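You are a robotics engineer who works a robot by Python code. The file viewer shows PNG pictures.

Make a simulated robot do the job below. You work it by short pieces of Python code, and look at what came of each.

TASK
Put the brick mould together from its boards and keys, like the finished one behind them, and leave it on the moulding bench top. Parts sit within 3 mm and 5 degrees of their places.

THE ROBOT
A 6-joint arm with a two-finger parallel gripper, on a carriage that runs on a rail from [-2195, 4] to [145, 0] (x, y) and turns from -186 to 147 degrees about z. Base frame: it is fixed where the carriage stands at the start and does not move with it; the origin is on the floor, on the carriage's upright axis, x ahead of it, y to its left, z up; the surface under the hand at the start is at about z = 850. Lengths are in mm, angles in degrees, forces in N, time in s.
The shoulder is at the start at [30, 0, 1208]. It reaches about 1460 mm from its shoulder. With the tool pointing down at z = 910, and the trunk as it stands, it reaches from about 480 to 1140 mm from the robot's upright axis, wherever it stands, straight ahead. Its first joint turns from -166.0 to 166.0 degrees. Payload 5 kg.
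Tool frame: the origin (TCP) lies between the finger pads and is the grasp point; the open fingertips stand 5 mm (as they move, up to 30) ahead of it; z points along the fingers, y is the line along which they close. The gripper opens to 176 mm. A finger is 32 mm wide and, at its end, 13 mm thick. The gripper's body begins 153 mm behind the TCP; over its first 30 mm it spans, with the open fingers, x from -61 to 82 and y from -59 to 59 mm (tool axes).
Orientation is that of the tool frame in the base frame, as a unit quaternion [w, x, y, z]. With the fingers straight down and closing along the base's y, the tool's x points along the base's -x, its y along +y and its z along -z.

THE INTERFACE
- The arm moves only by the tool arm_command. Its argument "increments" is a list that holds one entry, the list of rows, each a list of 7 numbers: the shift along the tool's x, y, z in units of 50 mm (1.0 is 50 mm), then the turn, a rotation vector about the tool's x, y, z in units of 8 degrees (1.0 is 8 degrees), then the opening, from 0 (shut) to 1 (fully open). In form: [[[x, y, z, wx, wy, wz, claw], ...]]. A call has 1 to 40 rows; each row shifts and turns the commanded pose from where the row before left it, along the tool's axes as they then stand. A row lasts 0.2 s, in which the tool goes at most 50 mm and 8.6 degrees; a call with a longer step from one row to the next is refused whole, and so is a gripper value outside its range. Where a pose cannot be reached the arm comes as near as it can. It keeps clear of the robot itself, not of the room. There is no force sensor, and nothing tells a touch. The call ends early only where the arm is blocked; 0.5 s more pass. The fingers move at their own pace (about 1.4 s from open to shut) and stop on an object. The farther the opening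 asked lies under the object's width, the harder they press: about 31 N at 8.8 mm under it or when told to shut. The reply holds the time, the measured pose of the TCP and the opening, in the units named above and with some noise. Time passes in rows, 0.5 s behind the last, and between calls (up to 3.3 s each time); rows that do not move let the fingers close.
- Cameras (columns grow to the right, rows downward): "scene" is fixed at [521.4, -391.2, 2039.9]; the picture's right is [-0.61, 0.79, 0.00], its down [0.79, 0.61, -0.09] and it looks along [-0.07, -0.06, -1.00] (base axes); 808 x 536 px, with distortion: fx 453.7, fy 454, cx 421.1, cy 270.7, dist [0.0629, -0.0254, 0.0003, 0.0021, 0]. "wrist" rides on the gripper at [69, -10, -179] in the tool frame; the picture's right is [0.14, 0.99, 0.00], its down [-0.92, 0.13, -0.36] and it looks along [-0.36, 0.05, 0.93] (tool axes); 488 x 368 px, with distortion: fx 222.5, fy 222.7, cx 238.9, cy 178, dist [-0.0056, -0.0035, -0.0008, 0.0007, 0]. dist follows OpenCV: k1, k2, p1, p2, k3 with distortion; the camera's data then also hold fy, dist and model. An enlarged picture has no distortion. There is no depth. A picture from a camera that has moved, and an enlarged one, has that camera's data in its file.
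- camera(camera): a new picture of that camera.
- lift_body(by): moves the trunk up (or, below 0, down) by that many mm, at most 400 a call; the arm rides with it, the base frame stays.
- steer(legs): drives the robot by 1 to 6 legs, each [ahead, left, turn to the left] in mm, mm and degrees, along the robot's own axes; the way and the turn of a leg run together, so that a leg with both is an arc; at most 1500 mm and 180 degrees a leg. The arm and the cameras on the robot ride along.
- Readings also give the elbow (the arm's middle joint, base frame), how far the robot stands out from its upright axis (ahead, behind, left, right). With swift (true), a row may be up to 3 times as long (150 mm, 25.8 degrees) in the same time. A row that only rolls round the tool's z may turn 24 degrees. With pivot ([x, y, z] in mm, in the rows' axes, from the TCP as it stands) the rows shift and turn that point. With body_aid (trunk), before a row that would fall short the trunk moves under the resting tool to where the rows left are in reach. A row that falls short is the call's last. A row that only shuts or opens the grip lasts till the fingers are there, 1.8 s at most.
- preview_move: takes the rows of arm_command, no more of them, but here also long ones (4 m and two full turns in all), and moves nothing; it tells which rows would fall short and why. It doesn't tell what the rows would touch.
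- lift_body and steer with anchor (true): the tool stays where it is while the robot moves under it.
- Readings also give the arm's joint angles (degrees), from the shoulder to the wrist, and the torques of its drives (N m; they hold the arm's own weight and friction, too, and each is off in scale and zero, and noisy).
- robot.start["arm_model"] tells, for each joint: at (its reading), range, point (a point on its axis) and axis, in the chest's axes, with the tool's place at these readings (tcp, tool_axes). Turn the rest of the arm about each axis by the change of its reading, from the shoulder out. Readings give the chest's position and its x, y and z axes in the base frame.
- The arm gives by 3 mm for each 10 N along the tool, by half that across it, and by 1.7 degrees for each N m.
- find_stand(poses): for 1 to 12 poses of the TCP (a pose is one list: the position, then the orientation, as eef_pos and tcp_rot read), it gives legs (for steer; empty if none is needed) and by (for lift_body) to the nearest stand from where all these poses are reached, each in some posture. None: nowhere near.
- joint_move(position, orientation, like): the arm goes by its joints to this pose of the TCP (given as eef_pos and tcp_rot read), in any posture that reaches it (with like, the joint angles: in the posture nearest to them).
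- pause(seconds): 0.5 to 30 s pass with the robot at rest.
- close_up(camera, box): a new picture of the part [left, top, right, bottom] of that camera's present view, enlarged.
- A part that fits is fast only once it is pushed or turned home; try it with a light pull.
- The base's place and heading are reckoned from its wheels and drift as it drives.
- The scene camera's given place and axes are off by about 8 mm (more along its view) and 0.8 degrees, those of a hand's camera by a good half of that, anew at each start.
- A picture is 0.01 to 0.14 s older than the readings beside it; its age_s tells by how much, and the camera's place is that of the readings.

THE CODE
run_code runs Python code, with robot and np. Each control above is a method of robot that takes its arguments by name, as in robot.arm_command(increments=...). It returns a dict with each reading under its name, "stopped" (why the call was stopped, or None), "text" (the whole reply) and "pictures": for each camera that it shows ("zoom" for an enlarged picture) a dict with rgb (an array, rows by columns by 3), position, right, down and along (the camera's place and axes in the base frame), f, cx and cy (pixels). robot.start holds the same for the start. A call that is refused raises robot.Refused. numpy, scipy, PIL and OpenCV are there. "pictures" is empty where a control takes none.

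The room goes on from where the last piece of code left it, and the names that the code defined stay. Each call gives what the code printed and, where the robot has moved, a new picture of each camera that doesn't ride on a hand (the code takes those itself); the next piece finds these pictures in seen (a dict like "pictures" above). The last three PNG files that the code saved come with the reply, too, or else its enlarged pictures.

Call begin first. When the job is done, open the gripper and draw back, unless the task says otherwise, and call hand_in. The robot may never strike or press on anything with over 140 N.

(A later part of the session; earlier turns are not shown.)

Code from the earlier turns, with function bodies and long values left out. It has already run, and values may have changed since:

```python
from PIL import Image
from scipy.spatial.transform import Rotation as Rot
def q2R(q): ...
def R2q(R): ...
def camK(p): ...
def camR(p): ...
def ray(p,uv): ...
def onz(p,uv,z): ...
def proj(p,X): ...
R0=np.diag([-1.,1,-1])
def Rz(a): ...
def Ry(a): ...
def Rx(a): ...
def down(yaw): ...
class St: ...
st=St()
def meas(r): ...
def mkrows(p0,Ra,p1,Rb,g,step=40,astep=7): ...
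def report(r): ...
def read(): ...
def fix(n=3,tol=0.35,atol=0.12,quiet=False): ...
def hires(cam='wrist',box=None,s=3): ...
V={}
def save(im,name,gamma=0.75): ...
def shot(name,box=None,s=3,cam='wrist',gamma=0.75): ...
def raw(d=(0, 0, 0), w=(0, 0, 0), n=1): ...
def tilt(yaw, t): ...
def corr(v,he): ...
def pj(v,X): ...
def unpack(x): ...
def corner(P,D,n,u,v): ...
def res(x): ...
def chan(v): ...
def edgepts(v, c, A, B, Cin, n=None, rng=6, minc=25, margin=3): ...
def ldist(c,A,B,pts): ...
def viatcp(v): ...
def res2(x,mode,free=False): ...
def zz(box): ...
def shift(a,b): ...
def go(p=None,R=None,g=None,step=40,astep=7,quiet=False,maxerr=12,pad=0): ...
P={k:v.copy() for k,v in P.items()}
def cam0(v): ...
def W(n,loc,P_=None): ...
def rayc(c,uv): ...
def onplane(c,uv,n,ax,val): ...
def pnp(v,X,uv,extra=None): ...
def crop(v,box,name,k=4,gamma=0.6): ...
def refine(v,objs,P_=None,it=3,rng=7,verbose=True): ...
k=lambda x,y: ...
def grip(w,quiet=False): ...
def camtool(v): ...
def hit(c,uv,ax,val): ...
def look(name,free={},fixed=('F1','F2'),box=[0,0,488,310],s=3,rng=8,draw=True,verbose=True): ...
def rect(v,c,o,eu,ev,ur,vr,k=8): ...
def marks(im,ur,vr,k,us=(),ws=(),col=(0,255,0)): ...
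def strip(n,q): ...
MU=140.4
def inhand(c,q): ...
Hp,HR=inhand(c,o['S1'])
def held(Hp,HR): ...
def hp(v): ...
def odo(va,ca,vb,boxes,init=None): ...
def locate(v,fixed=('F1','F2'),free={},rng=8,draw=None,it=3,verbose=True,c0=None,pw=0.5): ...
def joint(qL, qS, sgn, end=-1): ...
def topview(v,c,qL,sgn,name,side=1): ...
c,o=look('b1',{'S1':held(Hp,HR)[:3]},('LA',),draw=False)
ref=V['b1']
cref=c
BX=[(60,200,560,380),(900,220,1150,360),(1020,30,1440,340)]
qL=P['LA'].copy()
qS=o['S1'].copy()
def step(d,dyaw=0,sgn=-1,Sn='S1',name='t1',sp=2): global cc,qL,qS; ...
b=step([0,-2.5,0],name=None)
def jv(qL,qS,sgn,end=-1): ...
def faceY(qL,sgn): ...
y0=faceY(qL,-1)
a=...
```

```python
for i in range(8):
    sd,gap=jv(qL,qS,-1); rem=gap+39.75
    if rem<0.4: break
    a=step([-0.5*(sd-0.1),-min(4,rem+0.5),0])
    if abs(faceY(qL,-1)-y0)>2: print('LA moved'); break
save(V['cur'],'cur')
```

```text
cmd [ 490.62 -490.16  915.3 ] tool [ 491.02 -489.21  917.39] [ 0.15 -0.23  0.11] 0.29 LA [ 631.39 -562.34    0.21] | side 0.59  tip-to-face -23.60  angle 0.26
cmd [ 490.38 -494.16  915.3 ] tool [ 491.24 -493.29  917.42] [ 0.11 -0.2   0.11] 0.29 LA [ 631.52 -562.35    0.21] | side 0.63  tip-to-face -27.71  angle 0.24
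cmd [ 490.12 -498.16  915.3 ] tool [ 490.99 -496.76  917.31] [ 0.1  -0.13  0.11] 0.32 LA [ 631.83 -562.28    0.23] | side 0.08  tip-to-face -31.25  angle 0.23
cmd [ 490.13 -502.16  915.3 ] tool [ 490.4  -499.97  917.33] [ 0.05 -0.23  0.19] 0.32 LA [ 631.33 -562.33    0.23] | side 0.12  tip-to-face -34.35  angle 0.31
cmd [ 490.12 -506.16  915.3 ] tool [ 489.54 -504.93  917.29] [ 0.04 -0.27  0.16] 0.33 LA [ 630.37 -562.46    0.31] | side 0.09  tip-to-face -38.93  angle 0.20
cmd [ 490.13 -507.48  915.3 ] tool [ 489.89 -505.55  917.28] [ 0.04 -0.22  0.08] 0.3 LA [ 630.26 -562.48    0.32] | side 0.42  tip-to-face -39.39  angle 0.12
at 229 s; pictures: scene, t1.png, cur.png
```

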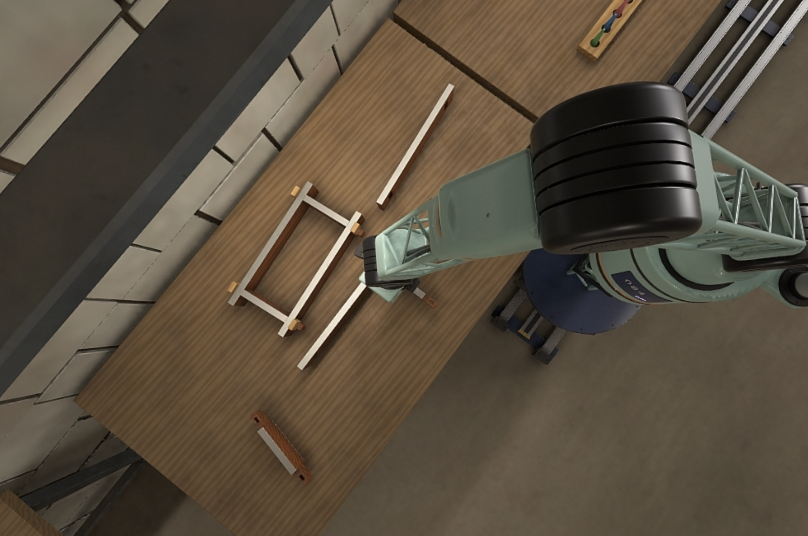

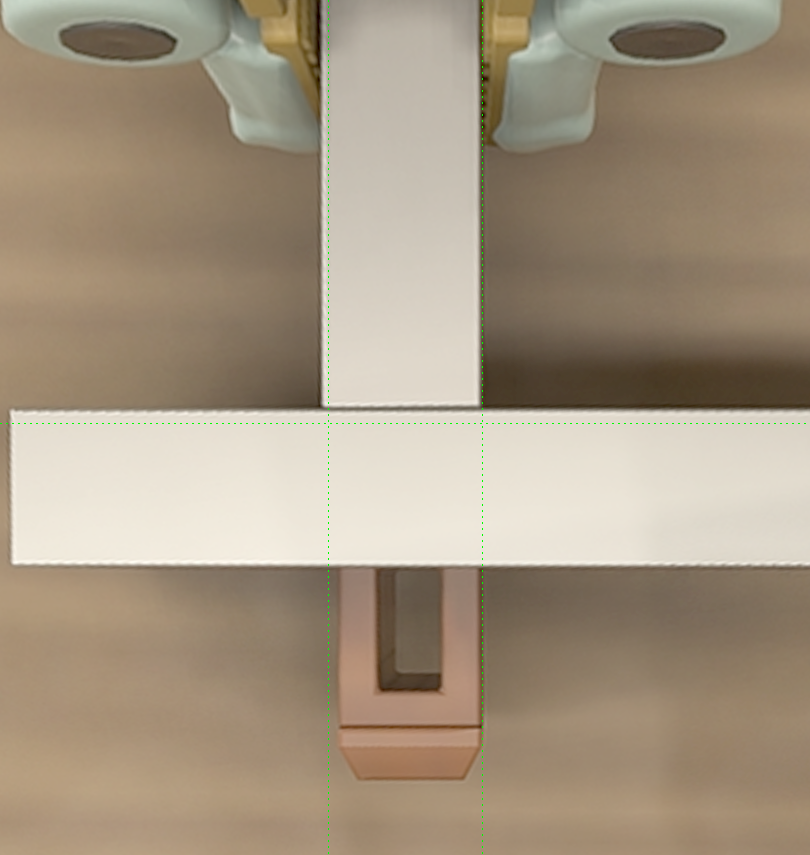

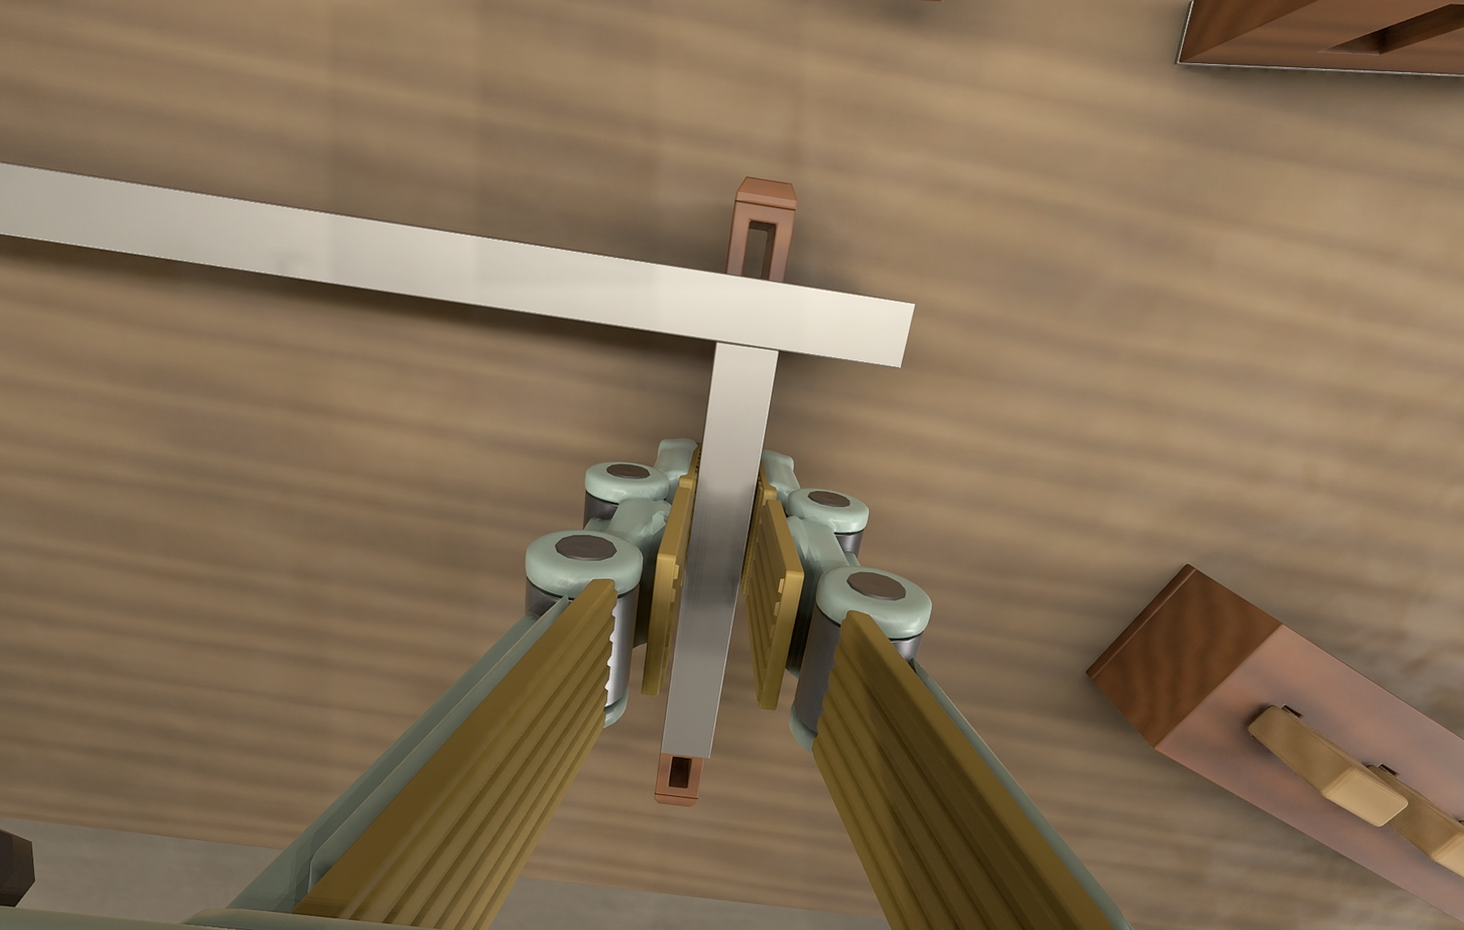

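```python
go(st.p+[0,0.3,1.2],quiet=True); grip(21); grip(50)
go(st.p+[0,0,50],step=10); go([560,-560,1080],step=25)
c,o=look('b2',{'LA':qL,'S1':qS},('F1','F2','SFa','SFb','LB','S2'),draw=False); P.update(o); print(joint(P['LA'],P['S1'],-1))
q=P['S2']; u=Rz(q[2])[:,0]; gp=np.r_[q[:2],0]-15*u
go(gp+[0,0,1020],down(q[2])); go(gp+[0,0,975],step=15)
c,o=look('b3',{},('S2',))
```

```text
t 230.9 p [ 489.3 -504.5  917.4] err [-0.83  2.68  0.9 ] rot err [ 0.08 -0.08  0.11] grip 21.1 stopped None
t 232.2 p [ 489.3 -504.5  917.4] err [-0.83  2.68  0.9 ] rot err [ 0.08 -0.08  0.11] grip 50.4 stopped None
t 233.7 p [ 491.8 -505.   965.9] err [ 1.67  2.18 -0.6 ] rot err [ 0.08 -0.08  0.11] grip 50.4 stopped None
t 235.3 p [ 559.8 -555.8 1079.8] err [-0.2  4.2 -0.2] rot err [0.24 0.08 0.11] grip 50.4 stopped None
cam [-0.51 -0.32 -0.07  0.11  0.12  0.05] cost 3.05 tool [ 559.51 -556.34 1079.33] rot [-0.05  0.03  0.12]
   F1  [73, 6, 80, 6] bias -0.16
   SFa  [18, 19] bias -0.08
   SFb  [14, 14] bias 0.17
   LB  [32, 6, 33] bias -0.09
   LA [ 630.45 -562.94    0.3 ] [80, 6, 77, 6] bias -0.09
   S1 [ 490.03 -491.17   90.34] [11, 6, 8] bias 0.16
side 0.42  tip-to-face -40.00  angle 0.04
t 238.4 p [ 989.  -492.7 1019. ] err [ 2.05  5.02 -1.  ] rot err [ 0.16  0.72 -0.16] grip 50.4 stopped None
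t 239.4 p [ 989.1 -497.1  974.5] err [ 2.15  0.62 -0.5 ] rot err [ 0.32 -0.03 -0.32] grip 50.4 stopped None
cam [ 1.1  -0.22 -0.93  0.    0.12 -0.07] cost 0.38 tool [ 987.56 -497.45  974.87] rot [ 0.16  0.07 -0.2 ]
   S2  [41, 6, 41, 6] bias 0.33
at 240 s; pictures: scene, b3.png
```

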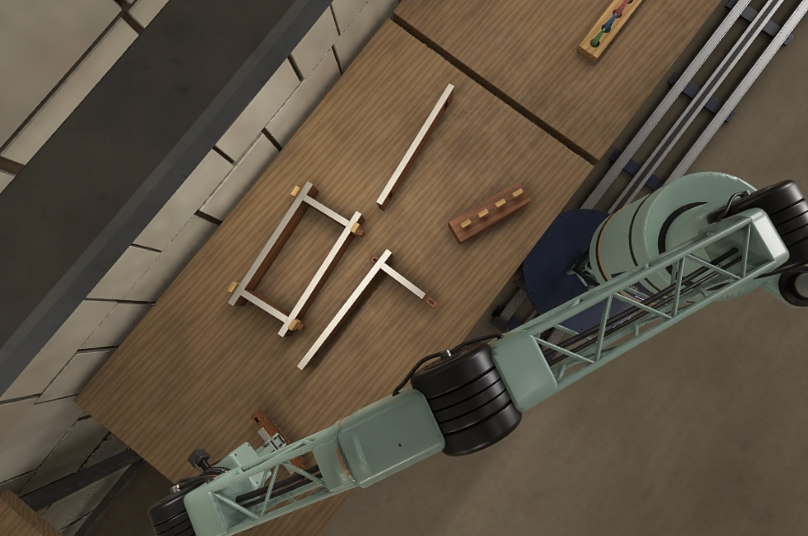

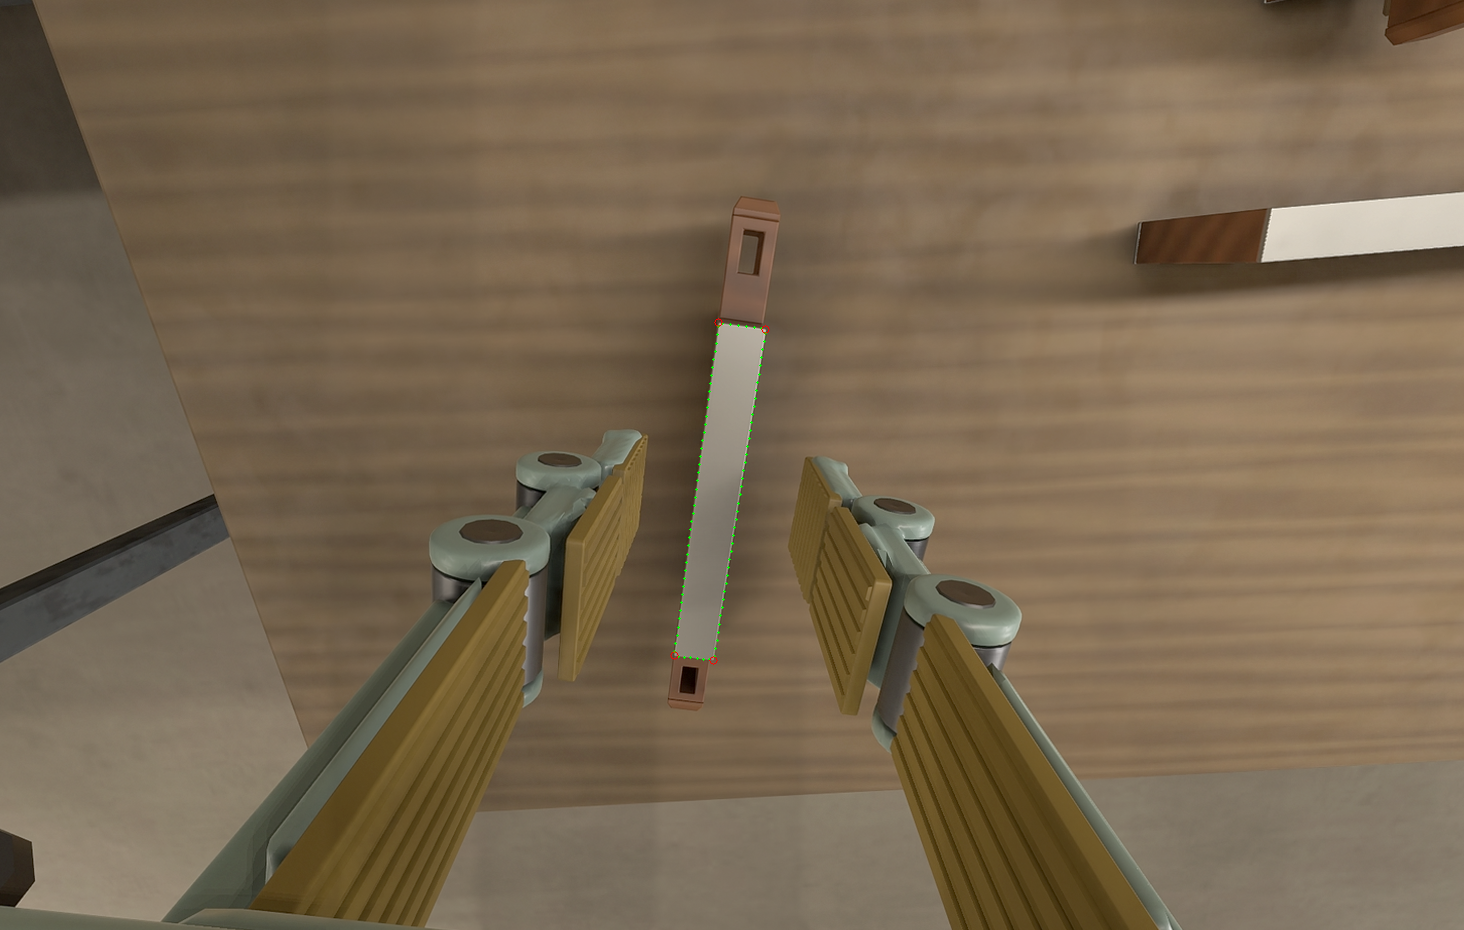

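```python
go(gp+[0,0,925],step=10); go(gp+[0,0,915],step=3); read()
c,o=look('b4',{},('S2',),draw=False)
grip(0)
c,o=look('b5',{'S2':P['S2']},('LA',),draw=False)
Hp,HR=inhand(c,o['S2']); print(Hp,np.degrees(Rot.from_matrix(R0.T@HR).as_rotvec()))
go(st.p+[0,0,15],step=5); go(st.p+[0,0,15],step=15)
m=W('LA',[MU,8,0])[0]; print(m)
go([930,-435,945],down(90.3),step=15,astep=4); go([m[0],-435,945],step=20)
go([m[0],m[1]+104.5,945],step=8); go([m[0],m[1]+104.5,921],step=6); read(); print(held(Hp,HR))
V['b6']=hires('wrist',[0,0,488,310],3); save(V['b6'],'cur')
```

```text
t 241.2 p [ 990.2 -495.7  925.8] err [3.25 2.02 0.8 ] rot err [ 0.25  0.06 -0.32] grip 50.4 stopped None
t 242.4 p [ 987.7 -494.9  916.7] err [0.75 2.82 1.7 ] rot err [ 0.32 -0.03 -0.32] grip 50.4 stopped None
cam [ 0.25 -0.66  0.24  0.05  0.06 -0.1 ] cost 0.38 tool [ 987.21 -495.55  916.27] rot [ 0.27 -0.01 -0.2 ]
   S2  [52, 6, 52, 7] bias 0.32
t 244.8 p [ 987.8 -494.9  916.8] err [0.85 2.82 1.8 ] rot err [ 0.16 -0.02 -0.32] grip 15.7 stopped None
cam [-0.03 -0.11  0.31  0.02  0.    0.  ] cost 0.24 tool [ 987.82 -494.96  916.45] rot [ 0.14 -0.01 -0.32]
   LA  [3] bias -0.01
   S2 [ 990.21 -482.3    77.79] [44, 6, 42, 7] bias 0.32
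[-12.89   0.37  -5.72] [-0.02  0.14  0.13]
t 246.4 p [ 987.8 -495.4  930.8] err [0.85 2.32 0.8 ] rot err [ 0.16 -0.02 -0.32] grip 15.7 stopped None
t 247.0 p [ 986.6 -496.6  946.2] err [-0.35  1.12  1.2 ] rot err [ 0.16 -0.02 -0.32] grip 15.7 stopped None
[ 770.81 -554.22  922.2 ]
t 248.6 p [ 929.8 -433.1  945.1] err [-0.2  1.9  0.1] rot err [ 0.16  0.   -0.06] grip 15.7 stopped None
t 250.7 p [ 771.5 -433.1  947.5] err [0.69 1.9  2.5 ] rot err [ 0.24 -0.08 -0.06] grip 15.7 stopped None
t 251.6 p [ 771.7 -448.4  945.7] err [0.89 1.32 0.7 ] rot err [ 0.08 -0.08 -0.06] grip 15.7 stopped None
t 252.8 p [ 770.8 -448.6  922.8] err [-0.01  1.12  1.8 ] rot err [ 0.   -0.16 -0.06] grip 15.7 stopped None
[ 770.26 -435.71   90.37    6.32    0.14   -0.18]
at 253 s; pictures: scene, cur.png
```

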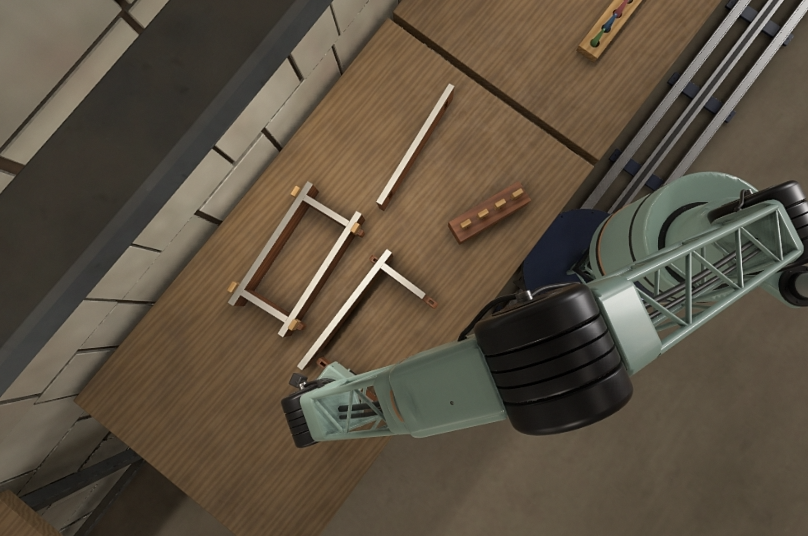

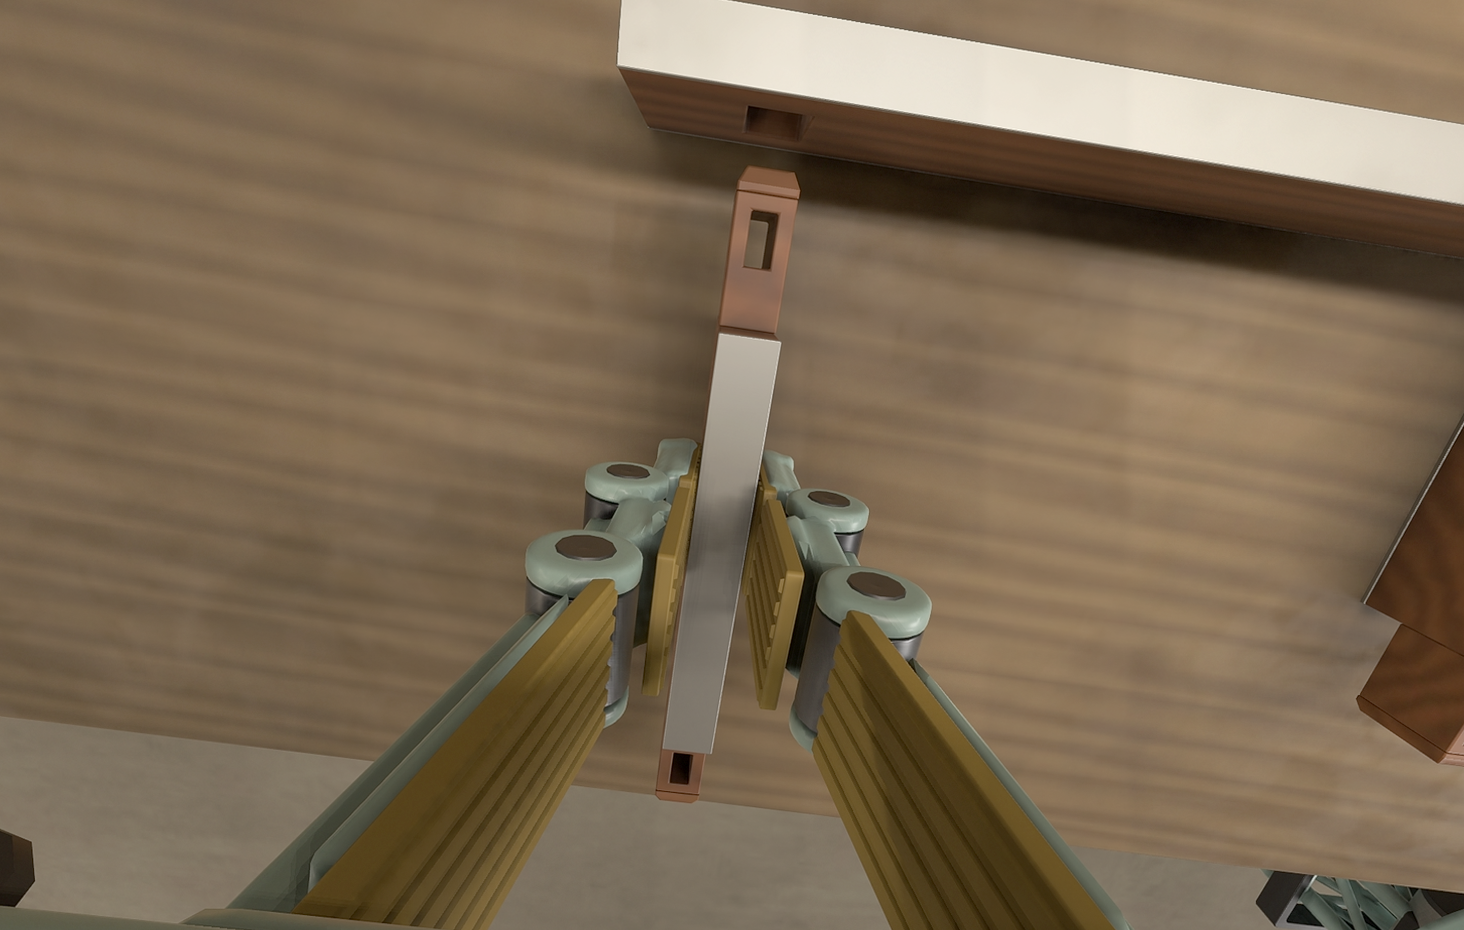

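```python
ref=V['b6']; cref=cam0(ref); BX=[(40,40,560,400),(40,400,440,560),(900,300,1340,500)]
zs=[]
for z in[918,916.5,915.3,914.1,912.9]:
    go([st.p[0],st.p[1],z],quiet=True); read(); v=hires('wrist',[0,0,488,310],2)
    c=odo(ref,cref,v,BX); print(z,meas(st.last)[0],c['toolp'],np.degrees(Rot.from_matrix(c['toolR']@st.R.T).as_rotvec()),round(c['rms'],2),st.last['joint torques'])
c,o=look('b7',{'S2':held(Hp,HR)[:3]},('LA',),draw=False); print(joint(P['LA'],o['S2'],1)); _=topview(V['b7'],c,P['LA'],1,'t1')
```

```text
918 [ 771.8 -448.9  918.5] [ 770.83 -448.72  919.55] [ 0.04 -0.09 -0.04] 0.39 [-2.64, -81.48, 0.51, -19.18, -0.46, 0.61, 0.26]
916.5 [ 771.5 -446.5  917.7] [ 770.4  -448.03  917.89] [ 0.06 -0.08 -0.04] 0.4 [-2.94, -81.76, 0.06, -19.03, -0.47, 0.66, 0.1]
915.3 [ 771.1 -447.   917.2] [ 770.22 -447.88  917.09] [ 0.14 -0.1  -0.02] 0.36 [-3.27, -78.41, -0.22, -18.53, -0.66, 0.69, 0.2]
914.1 [ 771.1 -447.1  917.2] [ 770.27 -447.91  917.04] [ 0.16 -0.09 -0.02] 0.35 [-3.13, -78.2, -0.35, -16.74, -0.55, 0.66, 0.32]
912.9 [ 771.1 -447.1  917.2] [ 770.34 -447.86  917.05] [ 0.11 -0.04 -0.02] 0.36 [-3.13, -74.05, 0.19, -16.7, -0.32, 0.63, 0.18]
cam [ 0.98 -0.37  0.42  0.09  0.04  0.02] cost 0.57 tool [ 770.08 -447.74  916.55] rot [ 0.06  0.03 -0.07]
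   LA  [30, 6, 46] bias -0.8
   S2 [ 769.74 -434.86   90.29] [43, 5, 37, 7] bias 0.39
side -0.46  tip-to-face 14.86  angle -0.00
at 258 s; pictures: scene, t1.png
```

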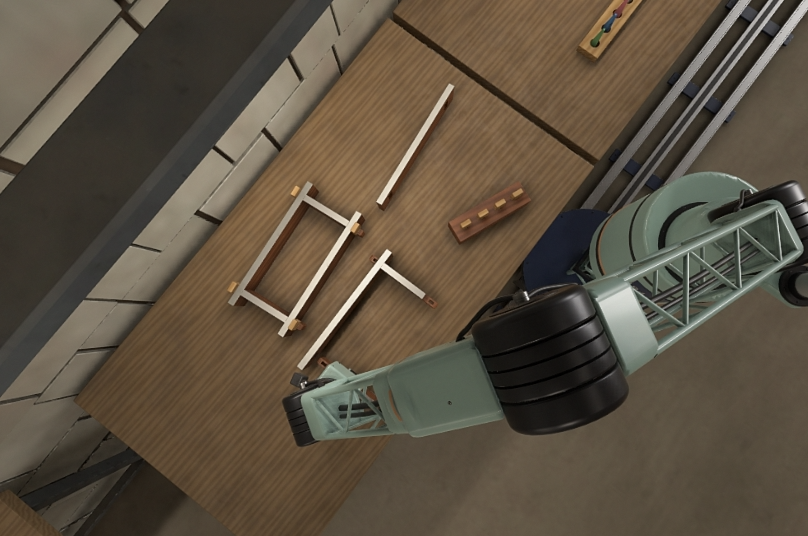

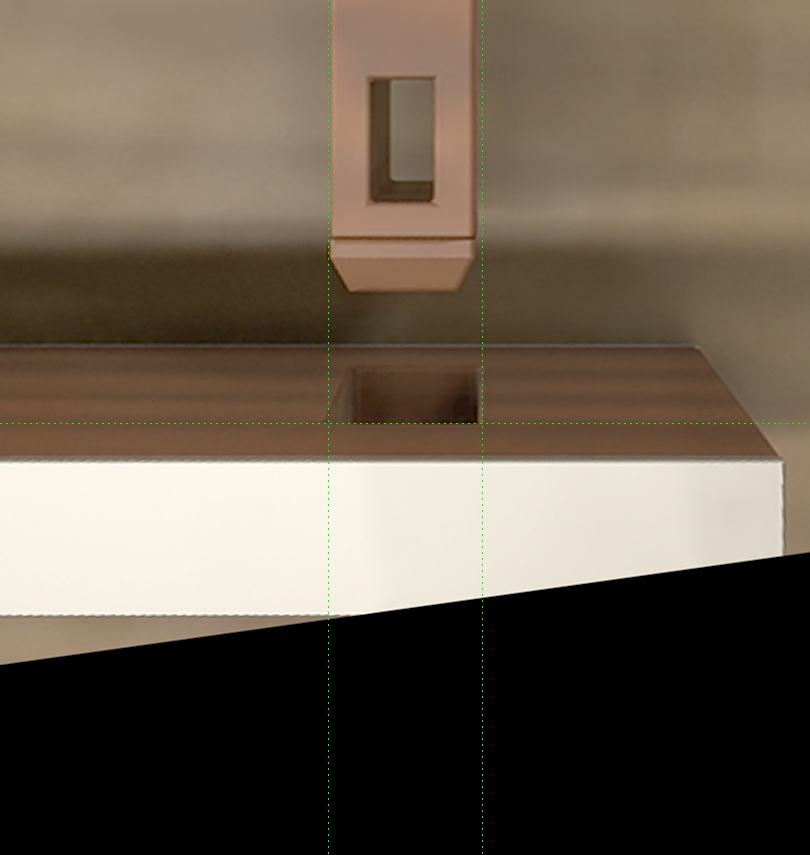

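```python
ref=V['b7']; cref=c; BX=[(40,40,560,330),(900,290,1300,380),(40,330,400,440)]
qL=P['LA'].copy(); qS=o['S2'].copy(); y0=faceY(qL,1); tgt=-0.35
a=step([0,-6,1.4],sgn=1,Sn='S2')
for d in[5,3,2.5,2.5,3,3,3,4]:
    sd,gap=jv(qL,qS,1)
    if 0<gap<1.5 and abs(sd-tgt)>0.8: print('check'); break
    a=step([-0.6*(sd-tgt),-d,0],sgn=1,Sn='S2')
    if abs(faceY(qL,1)-y0)>1.5: print('LA moved'); break
```

```text
cmd [ 770.81 -455.72  914.3 ] tool [ 769.88 -453.66  916.44] [ 0.04  0.   -0.08] 0.18 LA [ 630.46 -562.94    0.31] | side -0.56  tip-to-face 8.88  angle -0.04
cmd [ 770.94 -460.72  914.3 ] tool [ 770.71 -459.6   916.57] [ 0.15  0.09 -0.1 ] 0.18 LA [ 630.6  -563.09    0.33] | side 0.08  tip-to-face 3.02  angle -0.08
cmd [ 770.68 -463.72  914.3 ] tool [ 770.82 -463.23  916.31] [-0.05  0.01 -0.07] 0.2 LA [ 630.53 -562.92    0.32] | side 0.29  tip-to-face -0.79  angle -0.04
cmd [ 770.3  -466.22  914.3 ] tool [ 769.74 -465.13  916.12] [-0.19 -0.08 -0.06] 0.22 LA [ 630.46 -562.77    0.31] | side -0.73  tip-to-face -2.83  angle -0.03
cmd [ 770.52 -468.72  914.3 ] tool [ 769.74 -466.68  916.33] [-0.11  0.04 -0.01] 0.22 LA [ 630.58 -562.98    0.31] | side -0.76  tip-to-face -4.15  angle 0.03
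cmd [ 770.77 -471.72  914.3 ] tool [ 769.55 -470.41  916.41] [-0.05  0.04 -0.05] 0.23 LA [ 630.26 -563.02    0.28] | side -0.68  tip-to-face -7.78  angle 0.04
cmd [ 770.96 -474.72  914.3 ] tool [ 769.71 -472.89  916.56] [ 0.1   0.12 -0.08] 0.23 LA [ 630.28 -563.09    0.28] | side -0.57  tip-to-face -10.16  angle 0.02
cmd [ 771.1  -477.72  914.3 ] tool [ 769.91 -476.17  916.33] [ 0.01  0.05 -0.06] 0.24 LA [ 630.27 -563.13    0.28] | side -0.37  tip-to-face -13.47  angle 0.03
cmd [ 771.11 -481.72  914.3 ] tool [ 770.3  -480.87  916.28] [-0.03  0.05 -0.06] 0.23 LA [ 630.26 -563.07    0.28] | side 0.00  tip-to-face -18.23  angle 0.01
at 270 s; pictures: scene, t1.png
```

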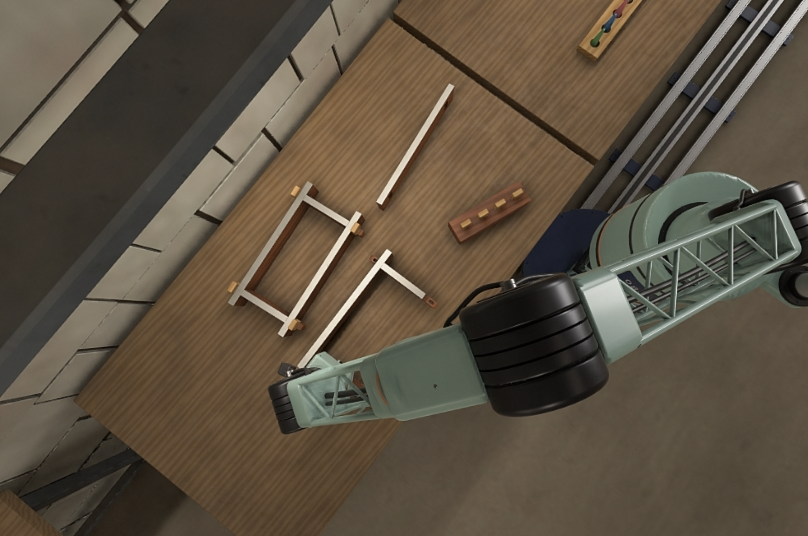

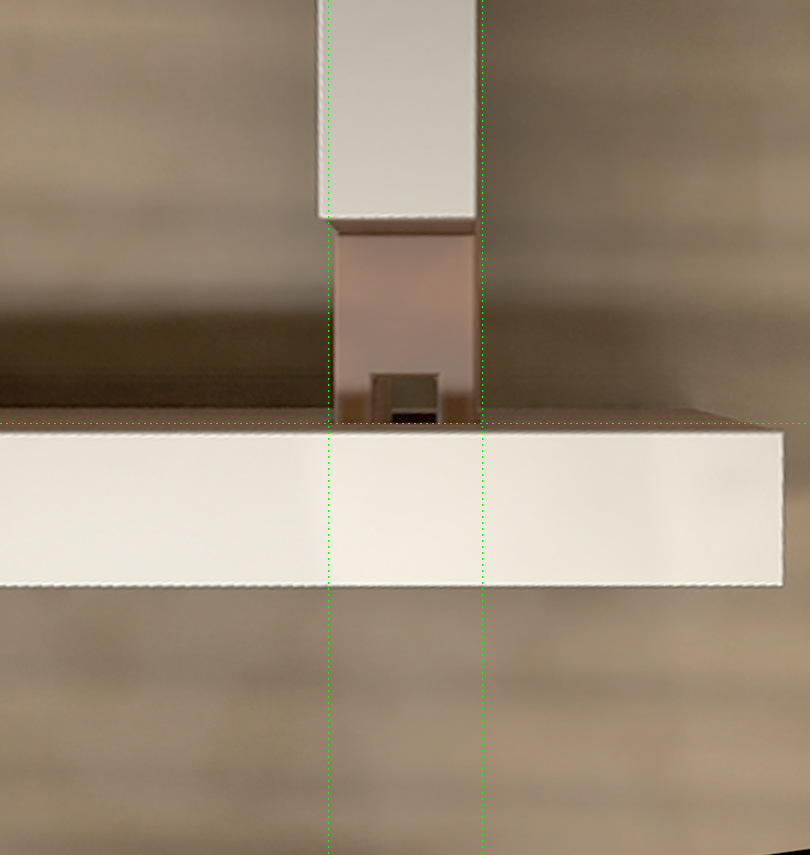

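```python
for i in range(9):
    sd,gap=jv(qL,qS,1); rem=gap+39.75
    if rem<0.4: break
    a=step([-0.35*(sd+0.2),-min(4,max(1.1,rem+0.2)),0],sgn=1,Sn='S2')
    if abs(faceY(qL,1)-y0)>2: print('LA moved'); break
```

```text
cmd [ 771.03 -485.72  914.3 ] tool [ 770.72 -484.53  916.27] [ 0.02  0.16 -0.12] 0.22 LA [ 630.37 -563.11    0.28] | side 0.14  tip-to-face -21.85  angle -0.07
cmd [ 770.91 -489.72  914.3 ] tool [ 770.36 -488.14  916.08] [-0.11 -0.07 -0.07] 0.26 LA [ 630.18 -562.81    0.24] | side 0.04  tip-to-face -25.64  angle 0.01
cmd [ 770.83 -493.72  914.3 ] tool [ 770.57 -491.72  916.27] [-0.01 -0.01 -0.08] 0.33 LA [ 630.38 -562.98    0.25] | side -0.02  tip-to-face -29.06  angle -0.01
cmd [ 770.77 -497.72  914.3 ] tool [ 769.71 -496.15  916.27] [0.03 0.06 0.01] 0.32 LA [ 630.31 -563.02    0.24] | side -0.64  tip-to-face -33.45  angle 0.10
cmd [ 770.92 -501.72  914.3 ] tool [ 771.1  -499.46  916.35] [ 0.06  0.18 -0.11] 0.31 LA [ 630.73 -563.06    0.25] | side 0.13  tip-to-face -36.72  angle -0.03
cmd [ 770.81 -504.95  914.3 ] tool [ 771.39 -503.46  915.88] [ 0.19  0.   -0.11] 0.35 LA [ 631.03 -563.64   -0.  ] | side 0.19  tip-to-face -39.45  angle 0.21
at 278 s; pictures: scene, t1.png
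```

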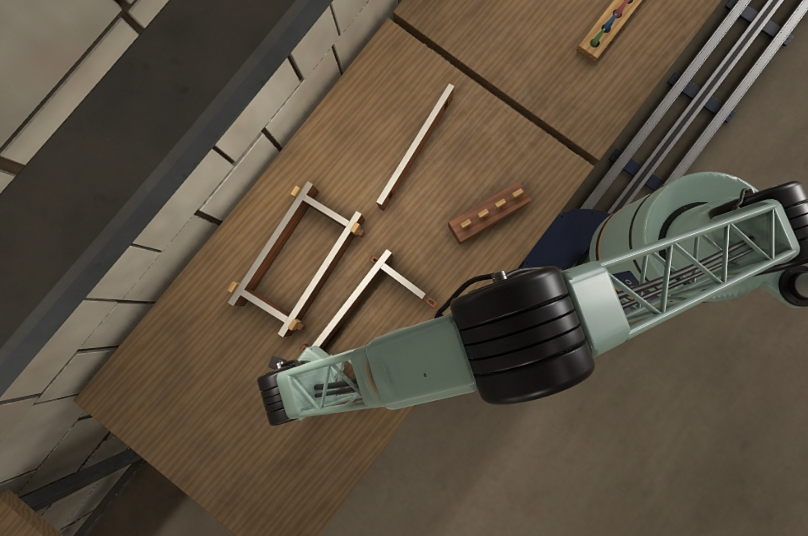

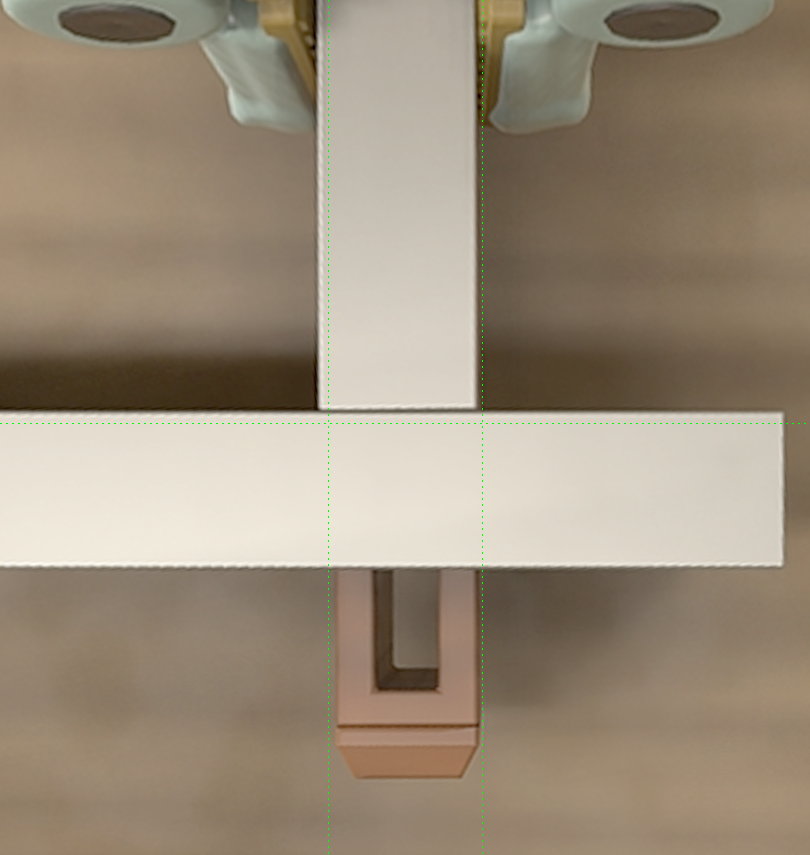

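```python
go(st.p+[0,0.8,1.2],quiet=True); grip(21); grip(50)
go(st.p+[0,0,50],step=10); go([630,-520,1090],step=25); grip(176)
LM=('F1','F2','SFa','SFb')
def survey(name,fr,fixed=LM,draw=True,rng=10):
    c,o=look(name,{n:P[n] for n in fr},fixed,draw=draw,rng=rng); P.update(o); return c
def joints():
    for L_,e in(('LA',-1),('LB',1)):
        if L_=='LB' and P['LB'][0]<400: continue
        for S_,sg in(('S1',-1),('S2',1)): print(L_,S_,joint(P[L_],P[S_],sg,e))
P['LA']=qL; P['S2']=qS
c=survey('c1',['LA','S1','S2']); joints()
go([630,-540,1080],down(-90)); c=survey('c2',['LA','S1','S2']); joints()
```

```text
t 279.6 p [ 770.8 -502.   915.3] err [-0.01  2.15 -0.2 ] rot err [-0.24 -0.08 -0.06] grip 21.3 stopped None
t 280.9 p [ 770.8 -502.   915.3] err [-0.01  2.15 -0.2 ] rot err [-0.24 -0.08 -0.06] grip 50.4 stopped None
t 282.4 p [ 769.4 -502.9  965.8] err [-1.41  1.25  0.3 ] rot err [-0.24 -0.08 -0.06] grip 50.4 stopped None
t 284.4 p [ 633.5 -517.5 1087.9] err [ 3.5  2.5 -2.1] rot err [-0.08 -0.57  0.02] grip 50.4 stopped None
t 286.2 p [ 633.3 -517.4 1088. ] err [ 3.3  2.6 -2. ] rot err [ 0.41 -0.08 -0.06] grip 175.8 stopped None
cam [ 1.28  0.02 -0.27  0.1   0.07 -0.01] cost 1.72 tool [ 631.87 -518.   1088.13] rot [ 0.3  -0.04 -0.02]
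   F1  [77, 6, 68, 6] bias -0.14
   SFa  [9, 10] bias -0.12
   SFb  [5, 5] bias -0.01
   LA [ 630.97 -563.85    0.06] [80, 6, 77, 6] bias 0.06
   S1 [ 489.69 -491.27   90.55] [29, 6, 29] bias 0.3
   S2 [ 770.42 -489.97   90.31] [30, 6, 30, 6] bias 0.03
LA S1 side 0.08  tip-to-face -39.77  angle 0.49
LA S2 side -0.41  tip-to-face -38.77  angle 0.25
Traceback (most recent call last):
  File "code37", line 13, in <module>
    go([630,-540,1080],down(-90)); c=survey('c2',['LA','S1','S2']); joints()
    ~~^^^^^^^^^^^^^^^^^^^^^^^^^^^
  File "code14", line 9, in go
    if 'every row is in reach' not in pv['text']: raise RuntimeError('preview: '+pv['text'])
                                                  ^^^^^^^^^^^^^^^^^^^^^^^^^^^^^^^^^^^^^^^^^^
RuntimeError: preview: would fall short: row 7, 8, 9, 10, 11, 12, 13, 14, 15, 16, 17, 18, 19, 20, 21, 22, 23, 24, 25, 26 (row 7: joint 6 at its end (1 is at the shoulder); short by 1.0 mm and 7.0 degrees; another posture of the arm reaches the last pose; with body_aid the robot looks for a place from which the rows are in reach)
at 287 s; pictures: scene, c1.png
```

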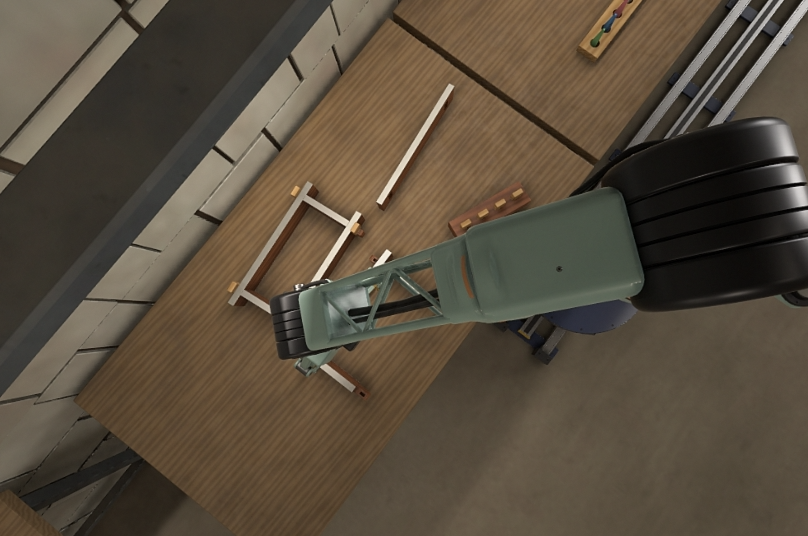

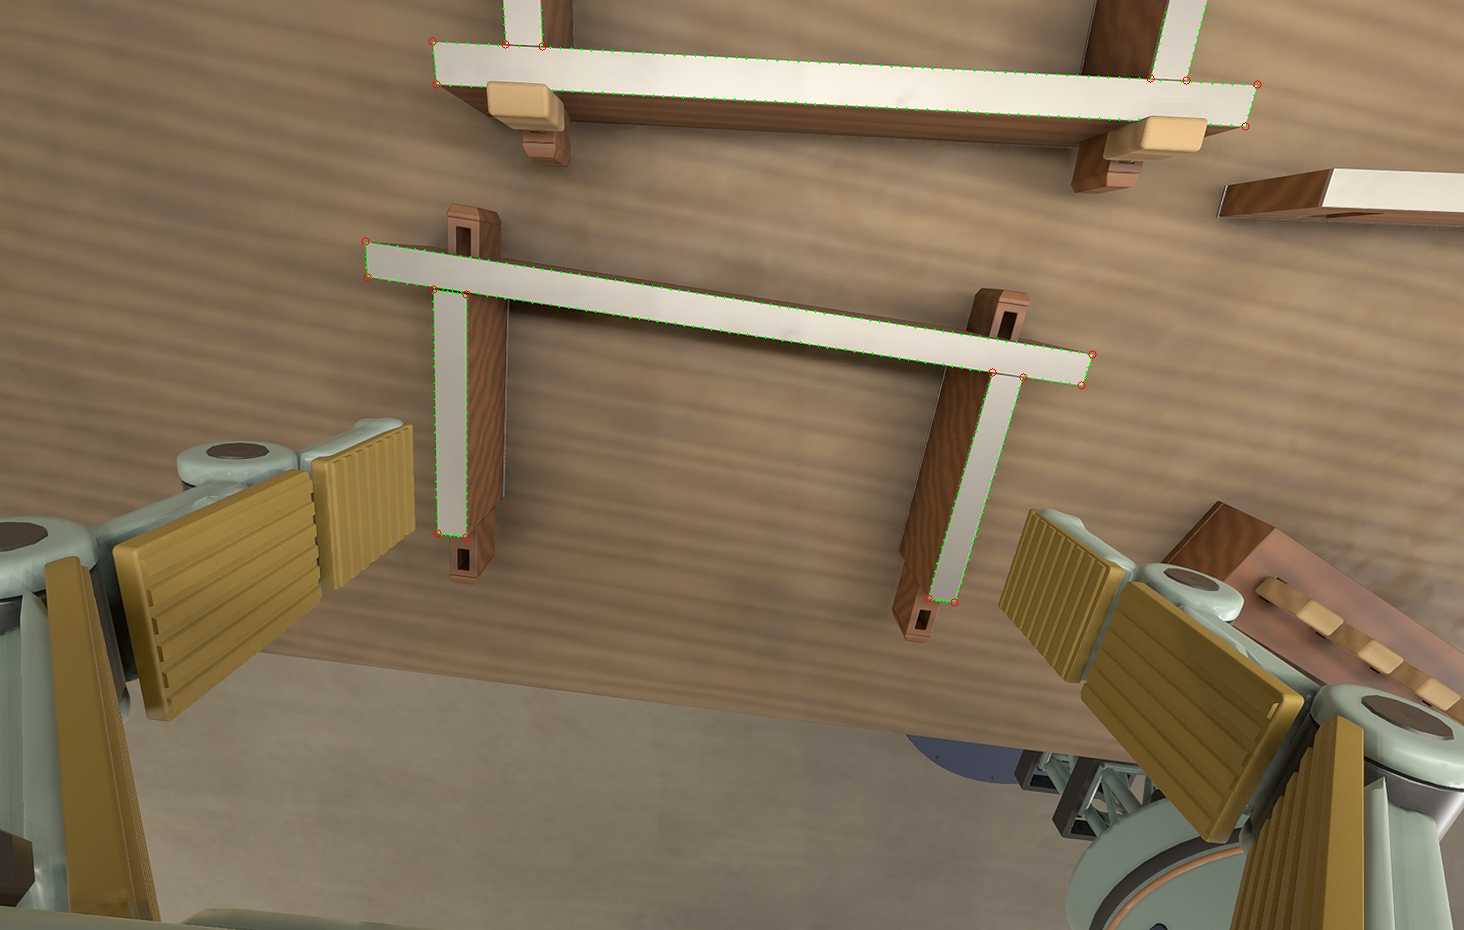

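```python
Pa={n:P[n].copy() for n in('LA','S1','S2')}
go([630,-530,1080],down(0)); go([630,-500,1080],down(-90)); c=survey('c2',['LA','S1','S2'],draw=False); joints()
for n in Pa: P[n]=(P[n]+Pa[n])/2
tips=[W(n,[104.5,0,0])[0] for n in('S1','S2')]; print(tips,np.linalg.norm(tips[0]-tips[1]))
grip(56); go([300,-650,1080],down(0)); go([250,-675,1100],down(6.23)); c=survey('c3',['LB'],fixed=LM+('LA','S1'),draw=False)
q=P['LB']; go([q[0],q[1],1000],down(q[2]),step=20); go([q[0],q[1],925],step=12); go([q[0],q[1],915],step=3)
c,o=look('c4',{},('LB',))
```

```text
t 289.8 p [ 630.  -527.2 1079.7] err [ 0.   2.8 -0.3] rot err [ 0.34 -0.11 -0.11] grip 175.8 stopped None
t 292.7 p [ 629.7 -496.9 1081.2] err [-0.3  3.1  1.2] rot err [-0.16  0.16 -0.16] grip 176.3 stopped None
cam [-0.15  0.07  0.27  0.01  0.09  0.06] cost 0.77 tool [ 629.76 -497.2  1080.66] rot [-0.14  0.06  0.14]
   F1  [67, 6, 62, 6] bias 0.19
   F2  [50, 5, 51, 6] bias 0.39
   SFa  [20, 20] bias 0.12
   SFb  [19, 17] bias 0.21
   LA [ 630.97 -563.68    0.08] [73, 70] bias -0.1
   S1 [ 489.63 -491.08   90.6 ] [33, 6, 33] bias -0.05
   S2 [ 770.36 -489.79   90.42] [32, 6, 32, 4] bias 0.06
LA S1 side 0.11  tip-to-face -39.70  angle 0.52
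LA S2 side -0.29  tip-to-face -38.79  angle 0.34
[array([ 488.62, -386.68,  922.2 ]), array([ 769.72, -385.38,  922.2 ])] 281.10837456416425
t 295.1 p [ 629.6 -497.1 1080.9] err [-0.4  2.9  0.9] rot err [-0.16  0.16  0.16] grip 56.4 stopped None
t 298.2 p [ 301.7 -648.2 1079.2] err [ 1.7  1.8 -0.8] rot err [ 0.23 -0.69  0.11] grip 56.4 stopped None
t 299.0 p [ 253.5 -672.3 1100.1] err [3.5 2.7 0.1] rot err [ 0.13 -0.34 -0.16] grip 56.4 stopped None
cam [-0.19  0.27 -0.15 -0.02  0.09 -0.02] cost 0.94 tool [ 253.84 -672.13 1100.56] rot [-0.04 -0.01 -0.33]
   F1  [31, 33, 6] bias 0.01
   SFa  [13, 12] bias 0.21
   LA  [25, 22, 6] bias 0.17
   S1  [15, 15] bias 0.23
   LB [ 193.02 -678.43    6.29] [60, 6, 61] bias -0.28
t 301.1 p [ 194.  -676.5  999.7] err [ 0.98  1.93 -0.3 ] rot err [ 0.12 -0.11 -0.56] grip 56.4 stopped None
t 302.9 p [ 192.9 -674.4  926.3] err [-0.12  4.03  1.3 ] rot err [ 0.11  0.12 -0.1 ] grip 56.4 stopped None
t 304.1 p [ 193.2 -674.6  915.2] err [0.18 3.83 0.2 ] rot err [-0.01  0.11 -0.1 ] grip 56.4 stopped None
cam [-0.76 -0.02 -0.13  0.02 -0.03 -0.01] cost 0.14 tool [ 193.3  -675.36  915.4 ] rot [-0.04  0.12 -0.1 ]
   LB  [53, 54] bias -0.39
at 305 s; pictures: scene, c4.png
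```

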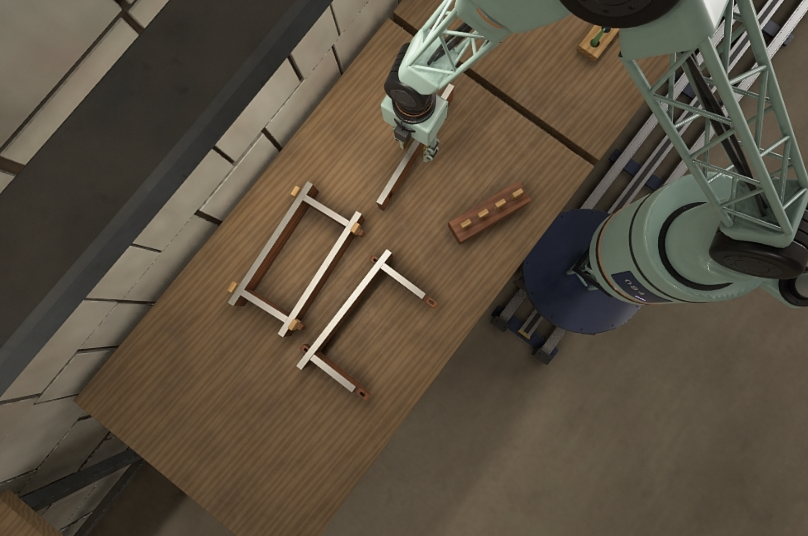

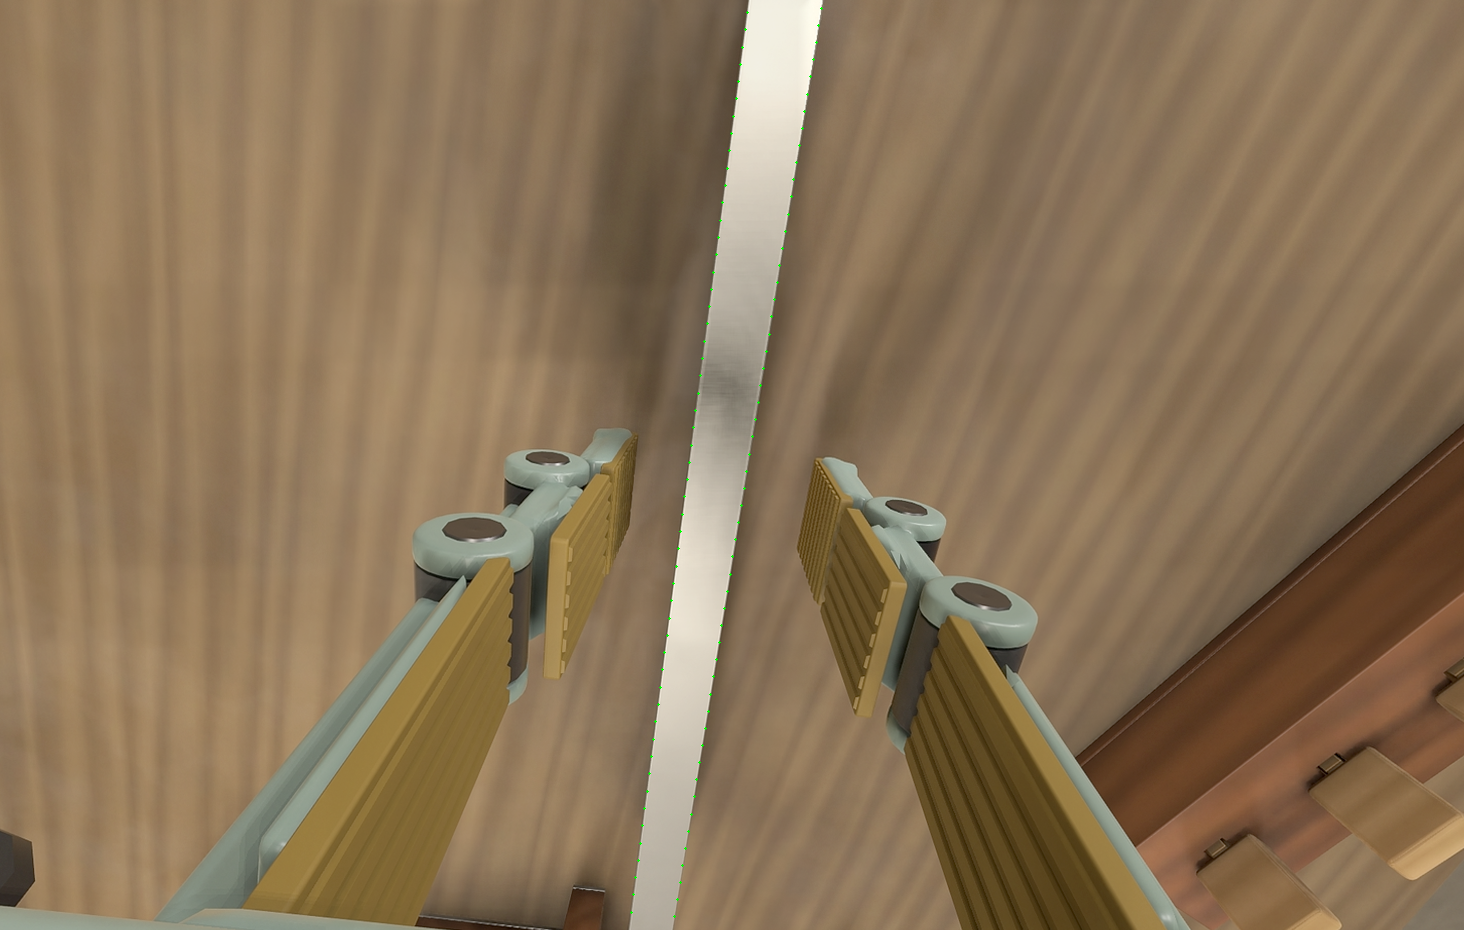

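```python
st.p=st.p+[0.3,2.7,0]; go([q[0],q[1]-0.4,915],step=2); read(); report(st.last)
grip(0)
go(st.p+[0,0,15],step=5); go(st.p+[0,0,100],step=20)
go([629.2,-366,1030],down(0.27),step=25); go([629.2,-366,975],step=15); read()
c,o=look('c5',{'LB':[629.2,-366,0.27,60]},('LA','S1','S2'))
```

```text
t 305.4 p [ 194.4 -677.8  916.3] err [1.38 1.03 1.3 ] rot err [ 0.11  0.12 -0.1 ] grip 56.4 stopped None
t 305.9 p [ 194.4 -677.9  916.3] err [1.38 0.93 1.3 ] rot err [-0.01  0.11 -0.1 ] grip 56.4 stopped None
t 307.3 p [ 194.3 -677.9  916.3] err [1.28 0.93 1.3 ] rot err [ 0.11  0.12 -0.1 ] grip 15.9 stopped None
t 308.3 p [ 192.3 -676.9  929.9] err [-0.72  1.93 -0.1 ] rot err [-0.01  0.11 -0.1 ] grip 15.9 stopped None
t 309.7 p [ 193.  -677.  1028.8] err [-0.02  1.83 -1.2 ] rot err [ 0.11  0.12 -0.1 ] grip 15.9 stopped None
t 314.5 p [ 628.9 -363.1 1029.8] err [-0.3  2.9 -0.2] rot err [0.   0.   0.07] grip 15.9 stopped None
t 315.8 p [ 627.6 -365.6  974.4] err [-1.6  0.4 -0.6] rot err [ 0.23 -0.11  0.07] grip 15.9 stopped None
cam [-0.12 -0.15 -0.19  0.01 -0.05  0.03] cost 0.23 tool [ 627.39 -365.83  974.71] rot [ 0.19 -0.11  0.03]
   LA  [56, 6, 57] bias -0.11
   S2  [18, 21, 3] bias 0.16
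   LB [ 629.2  -365.75    0.38   59.37] [47, 48] bias -0.19
at 317 s; pictures: scene, c5.png
```

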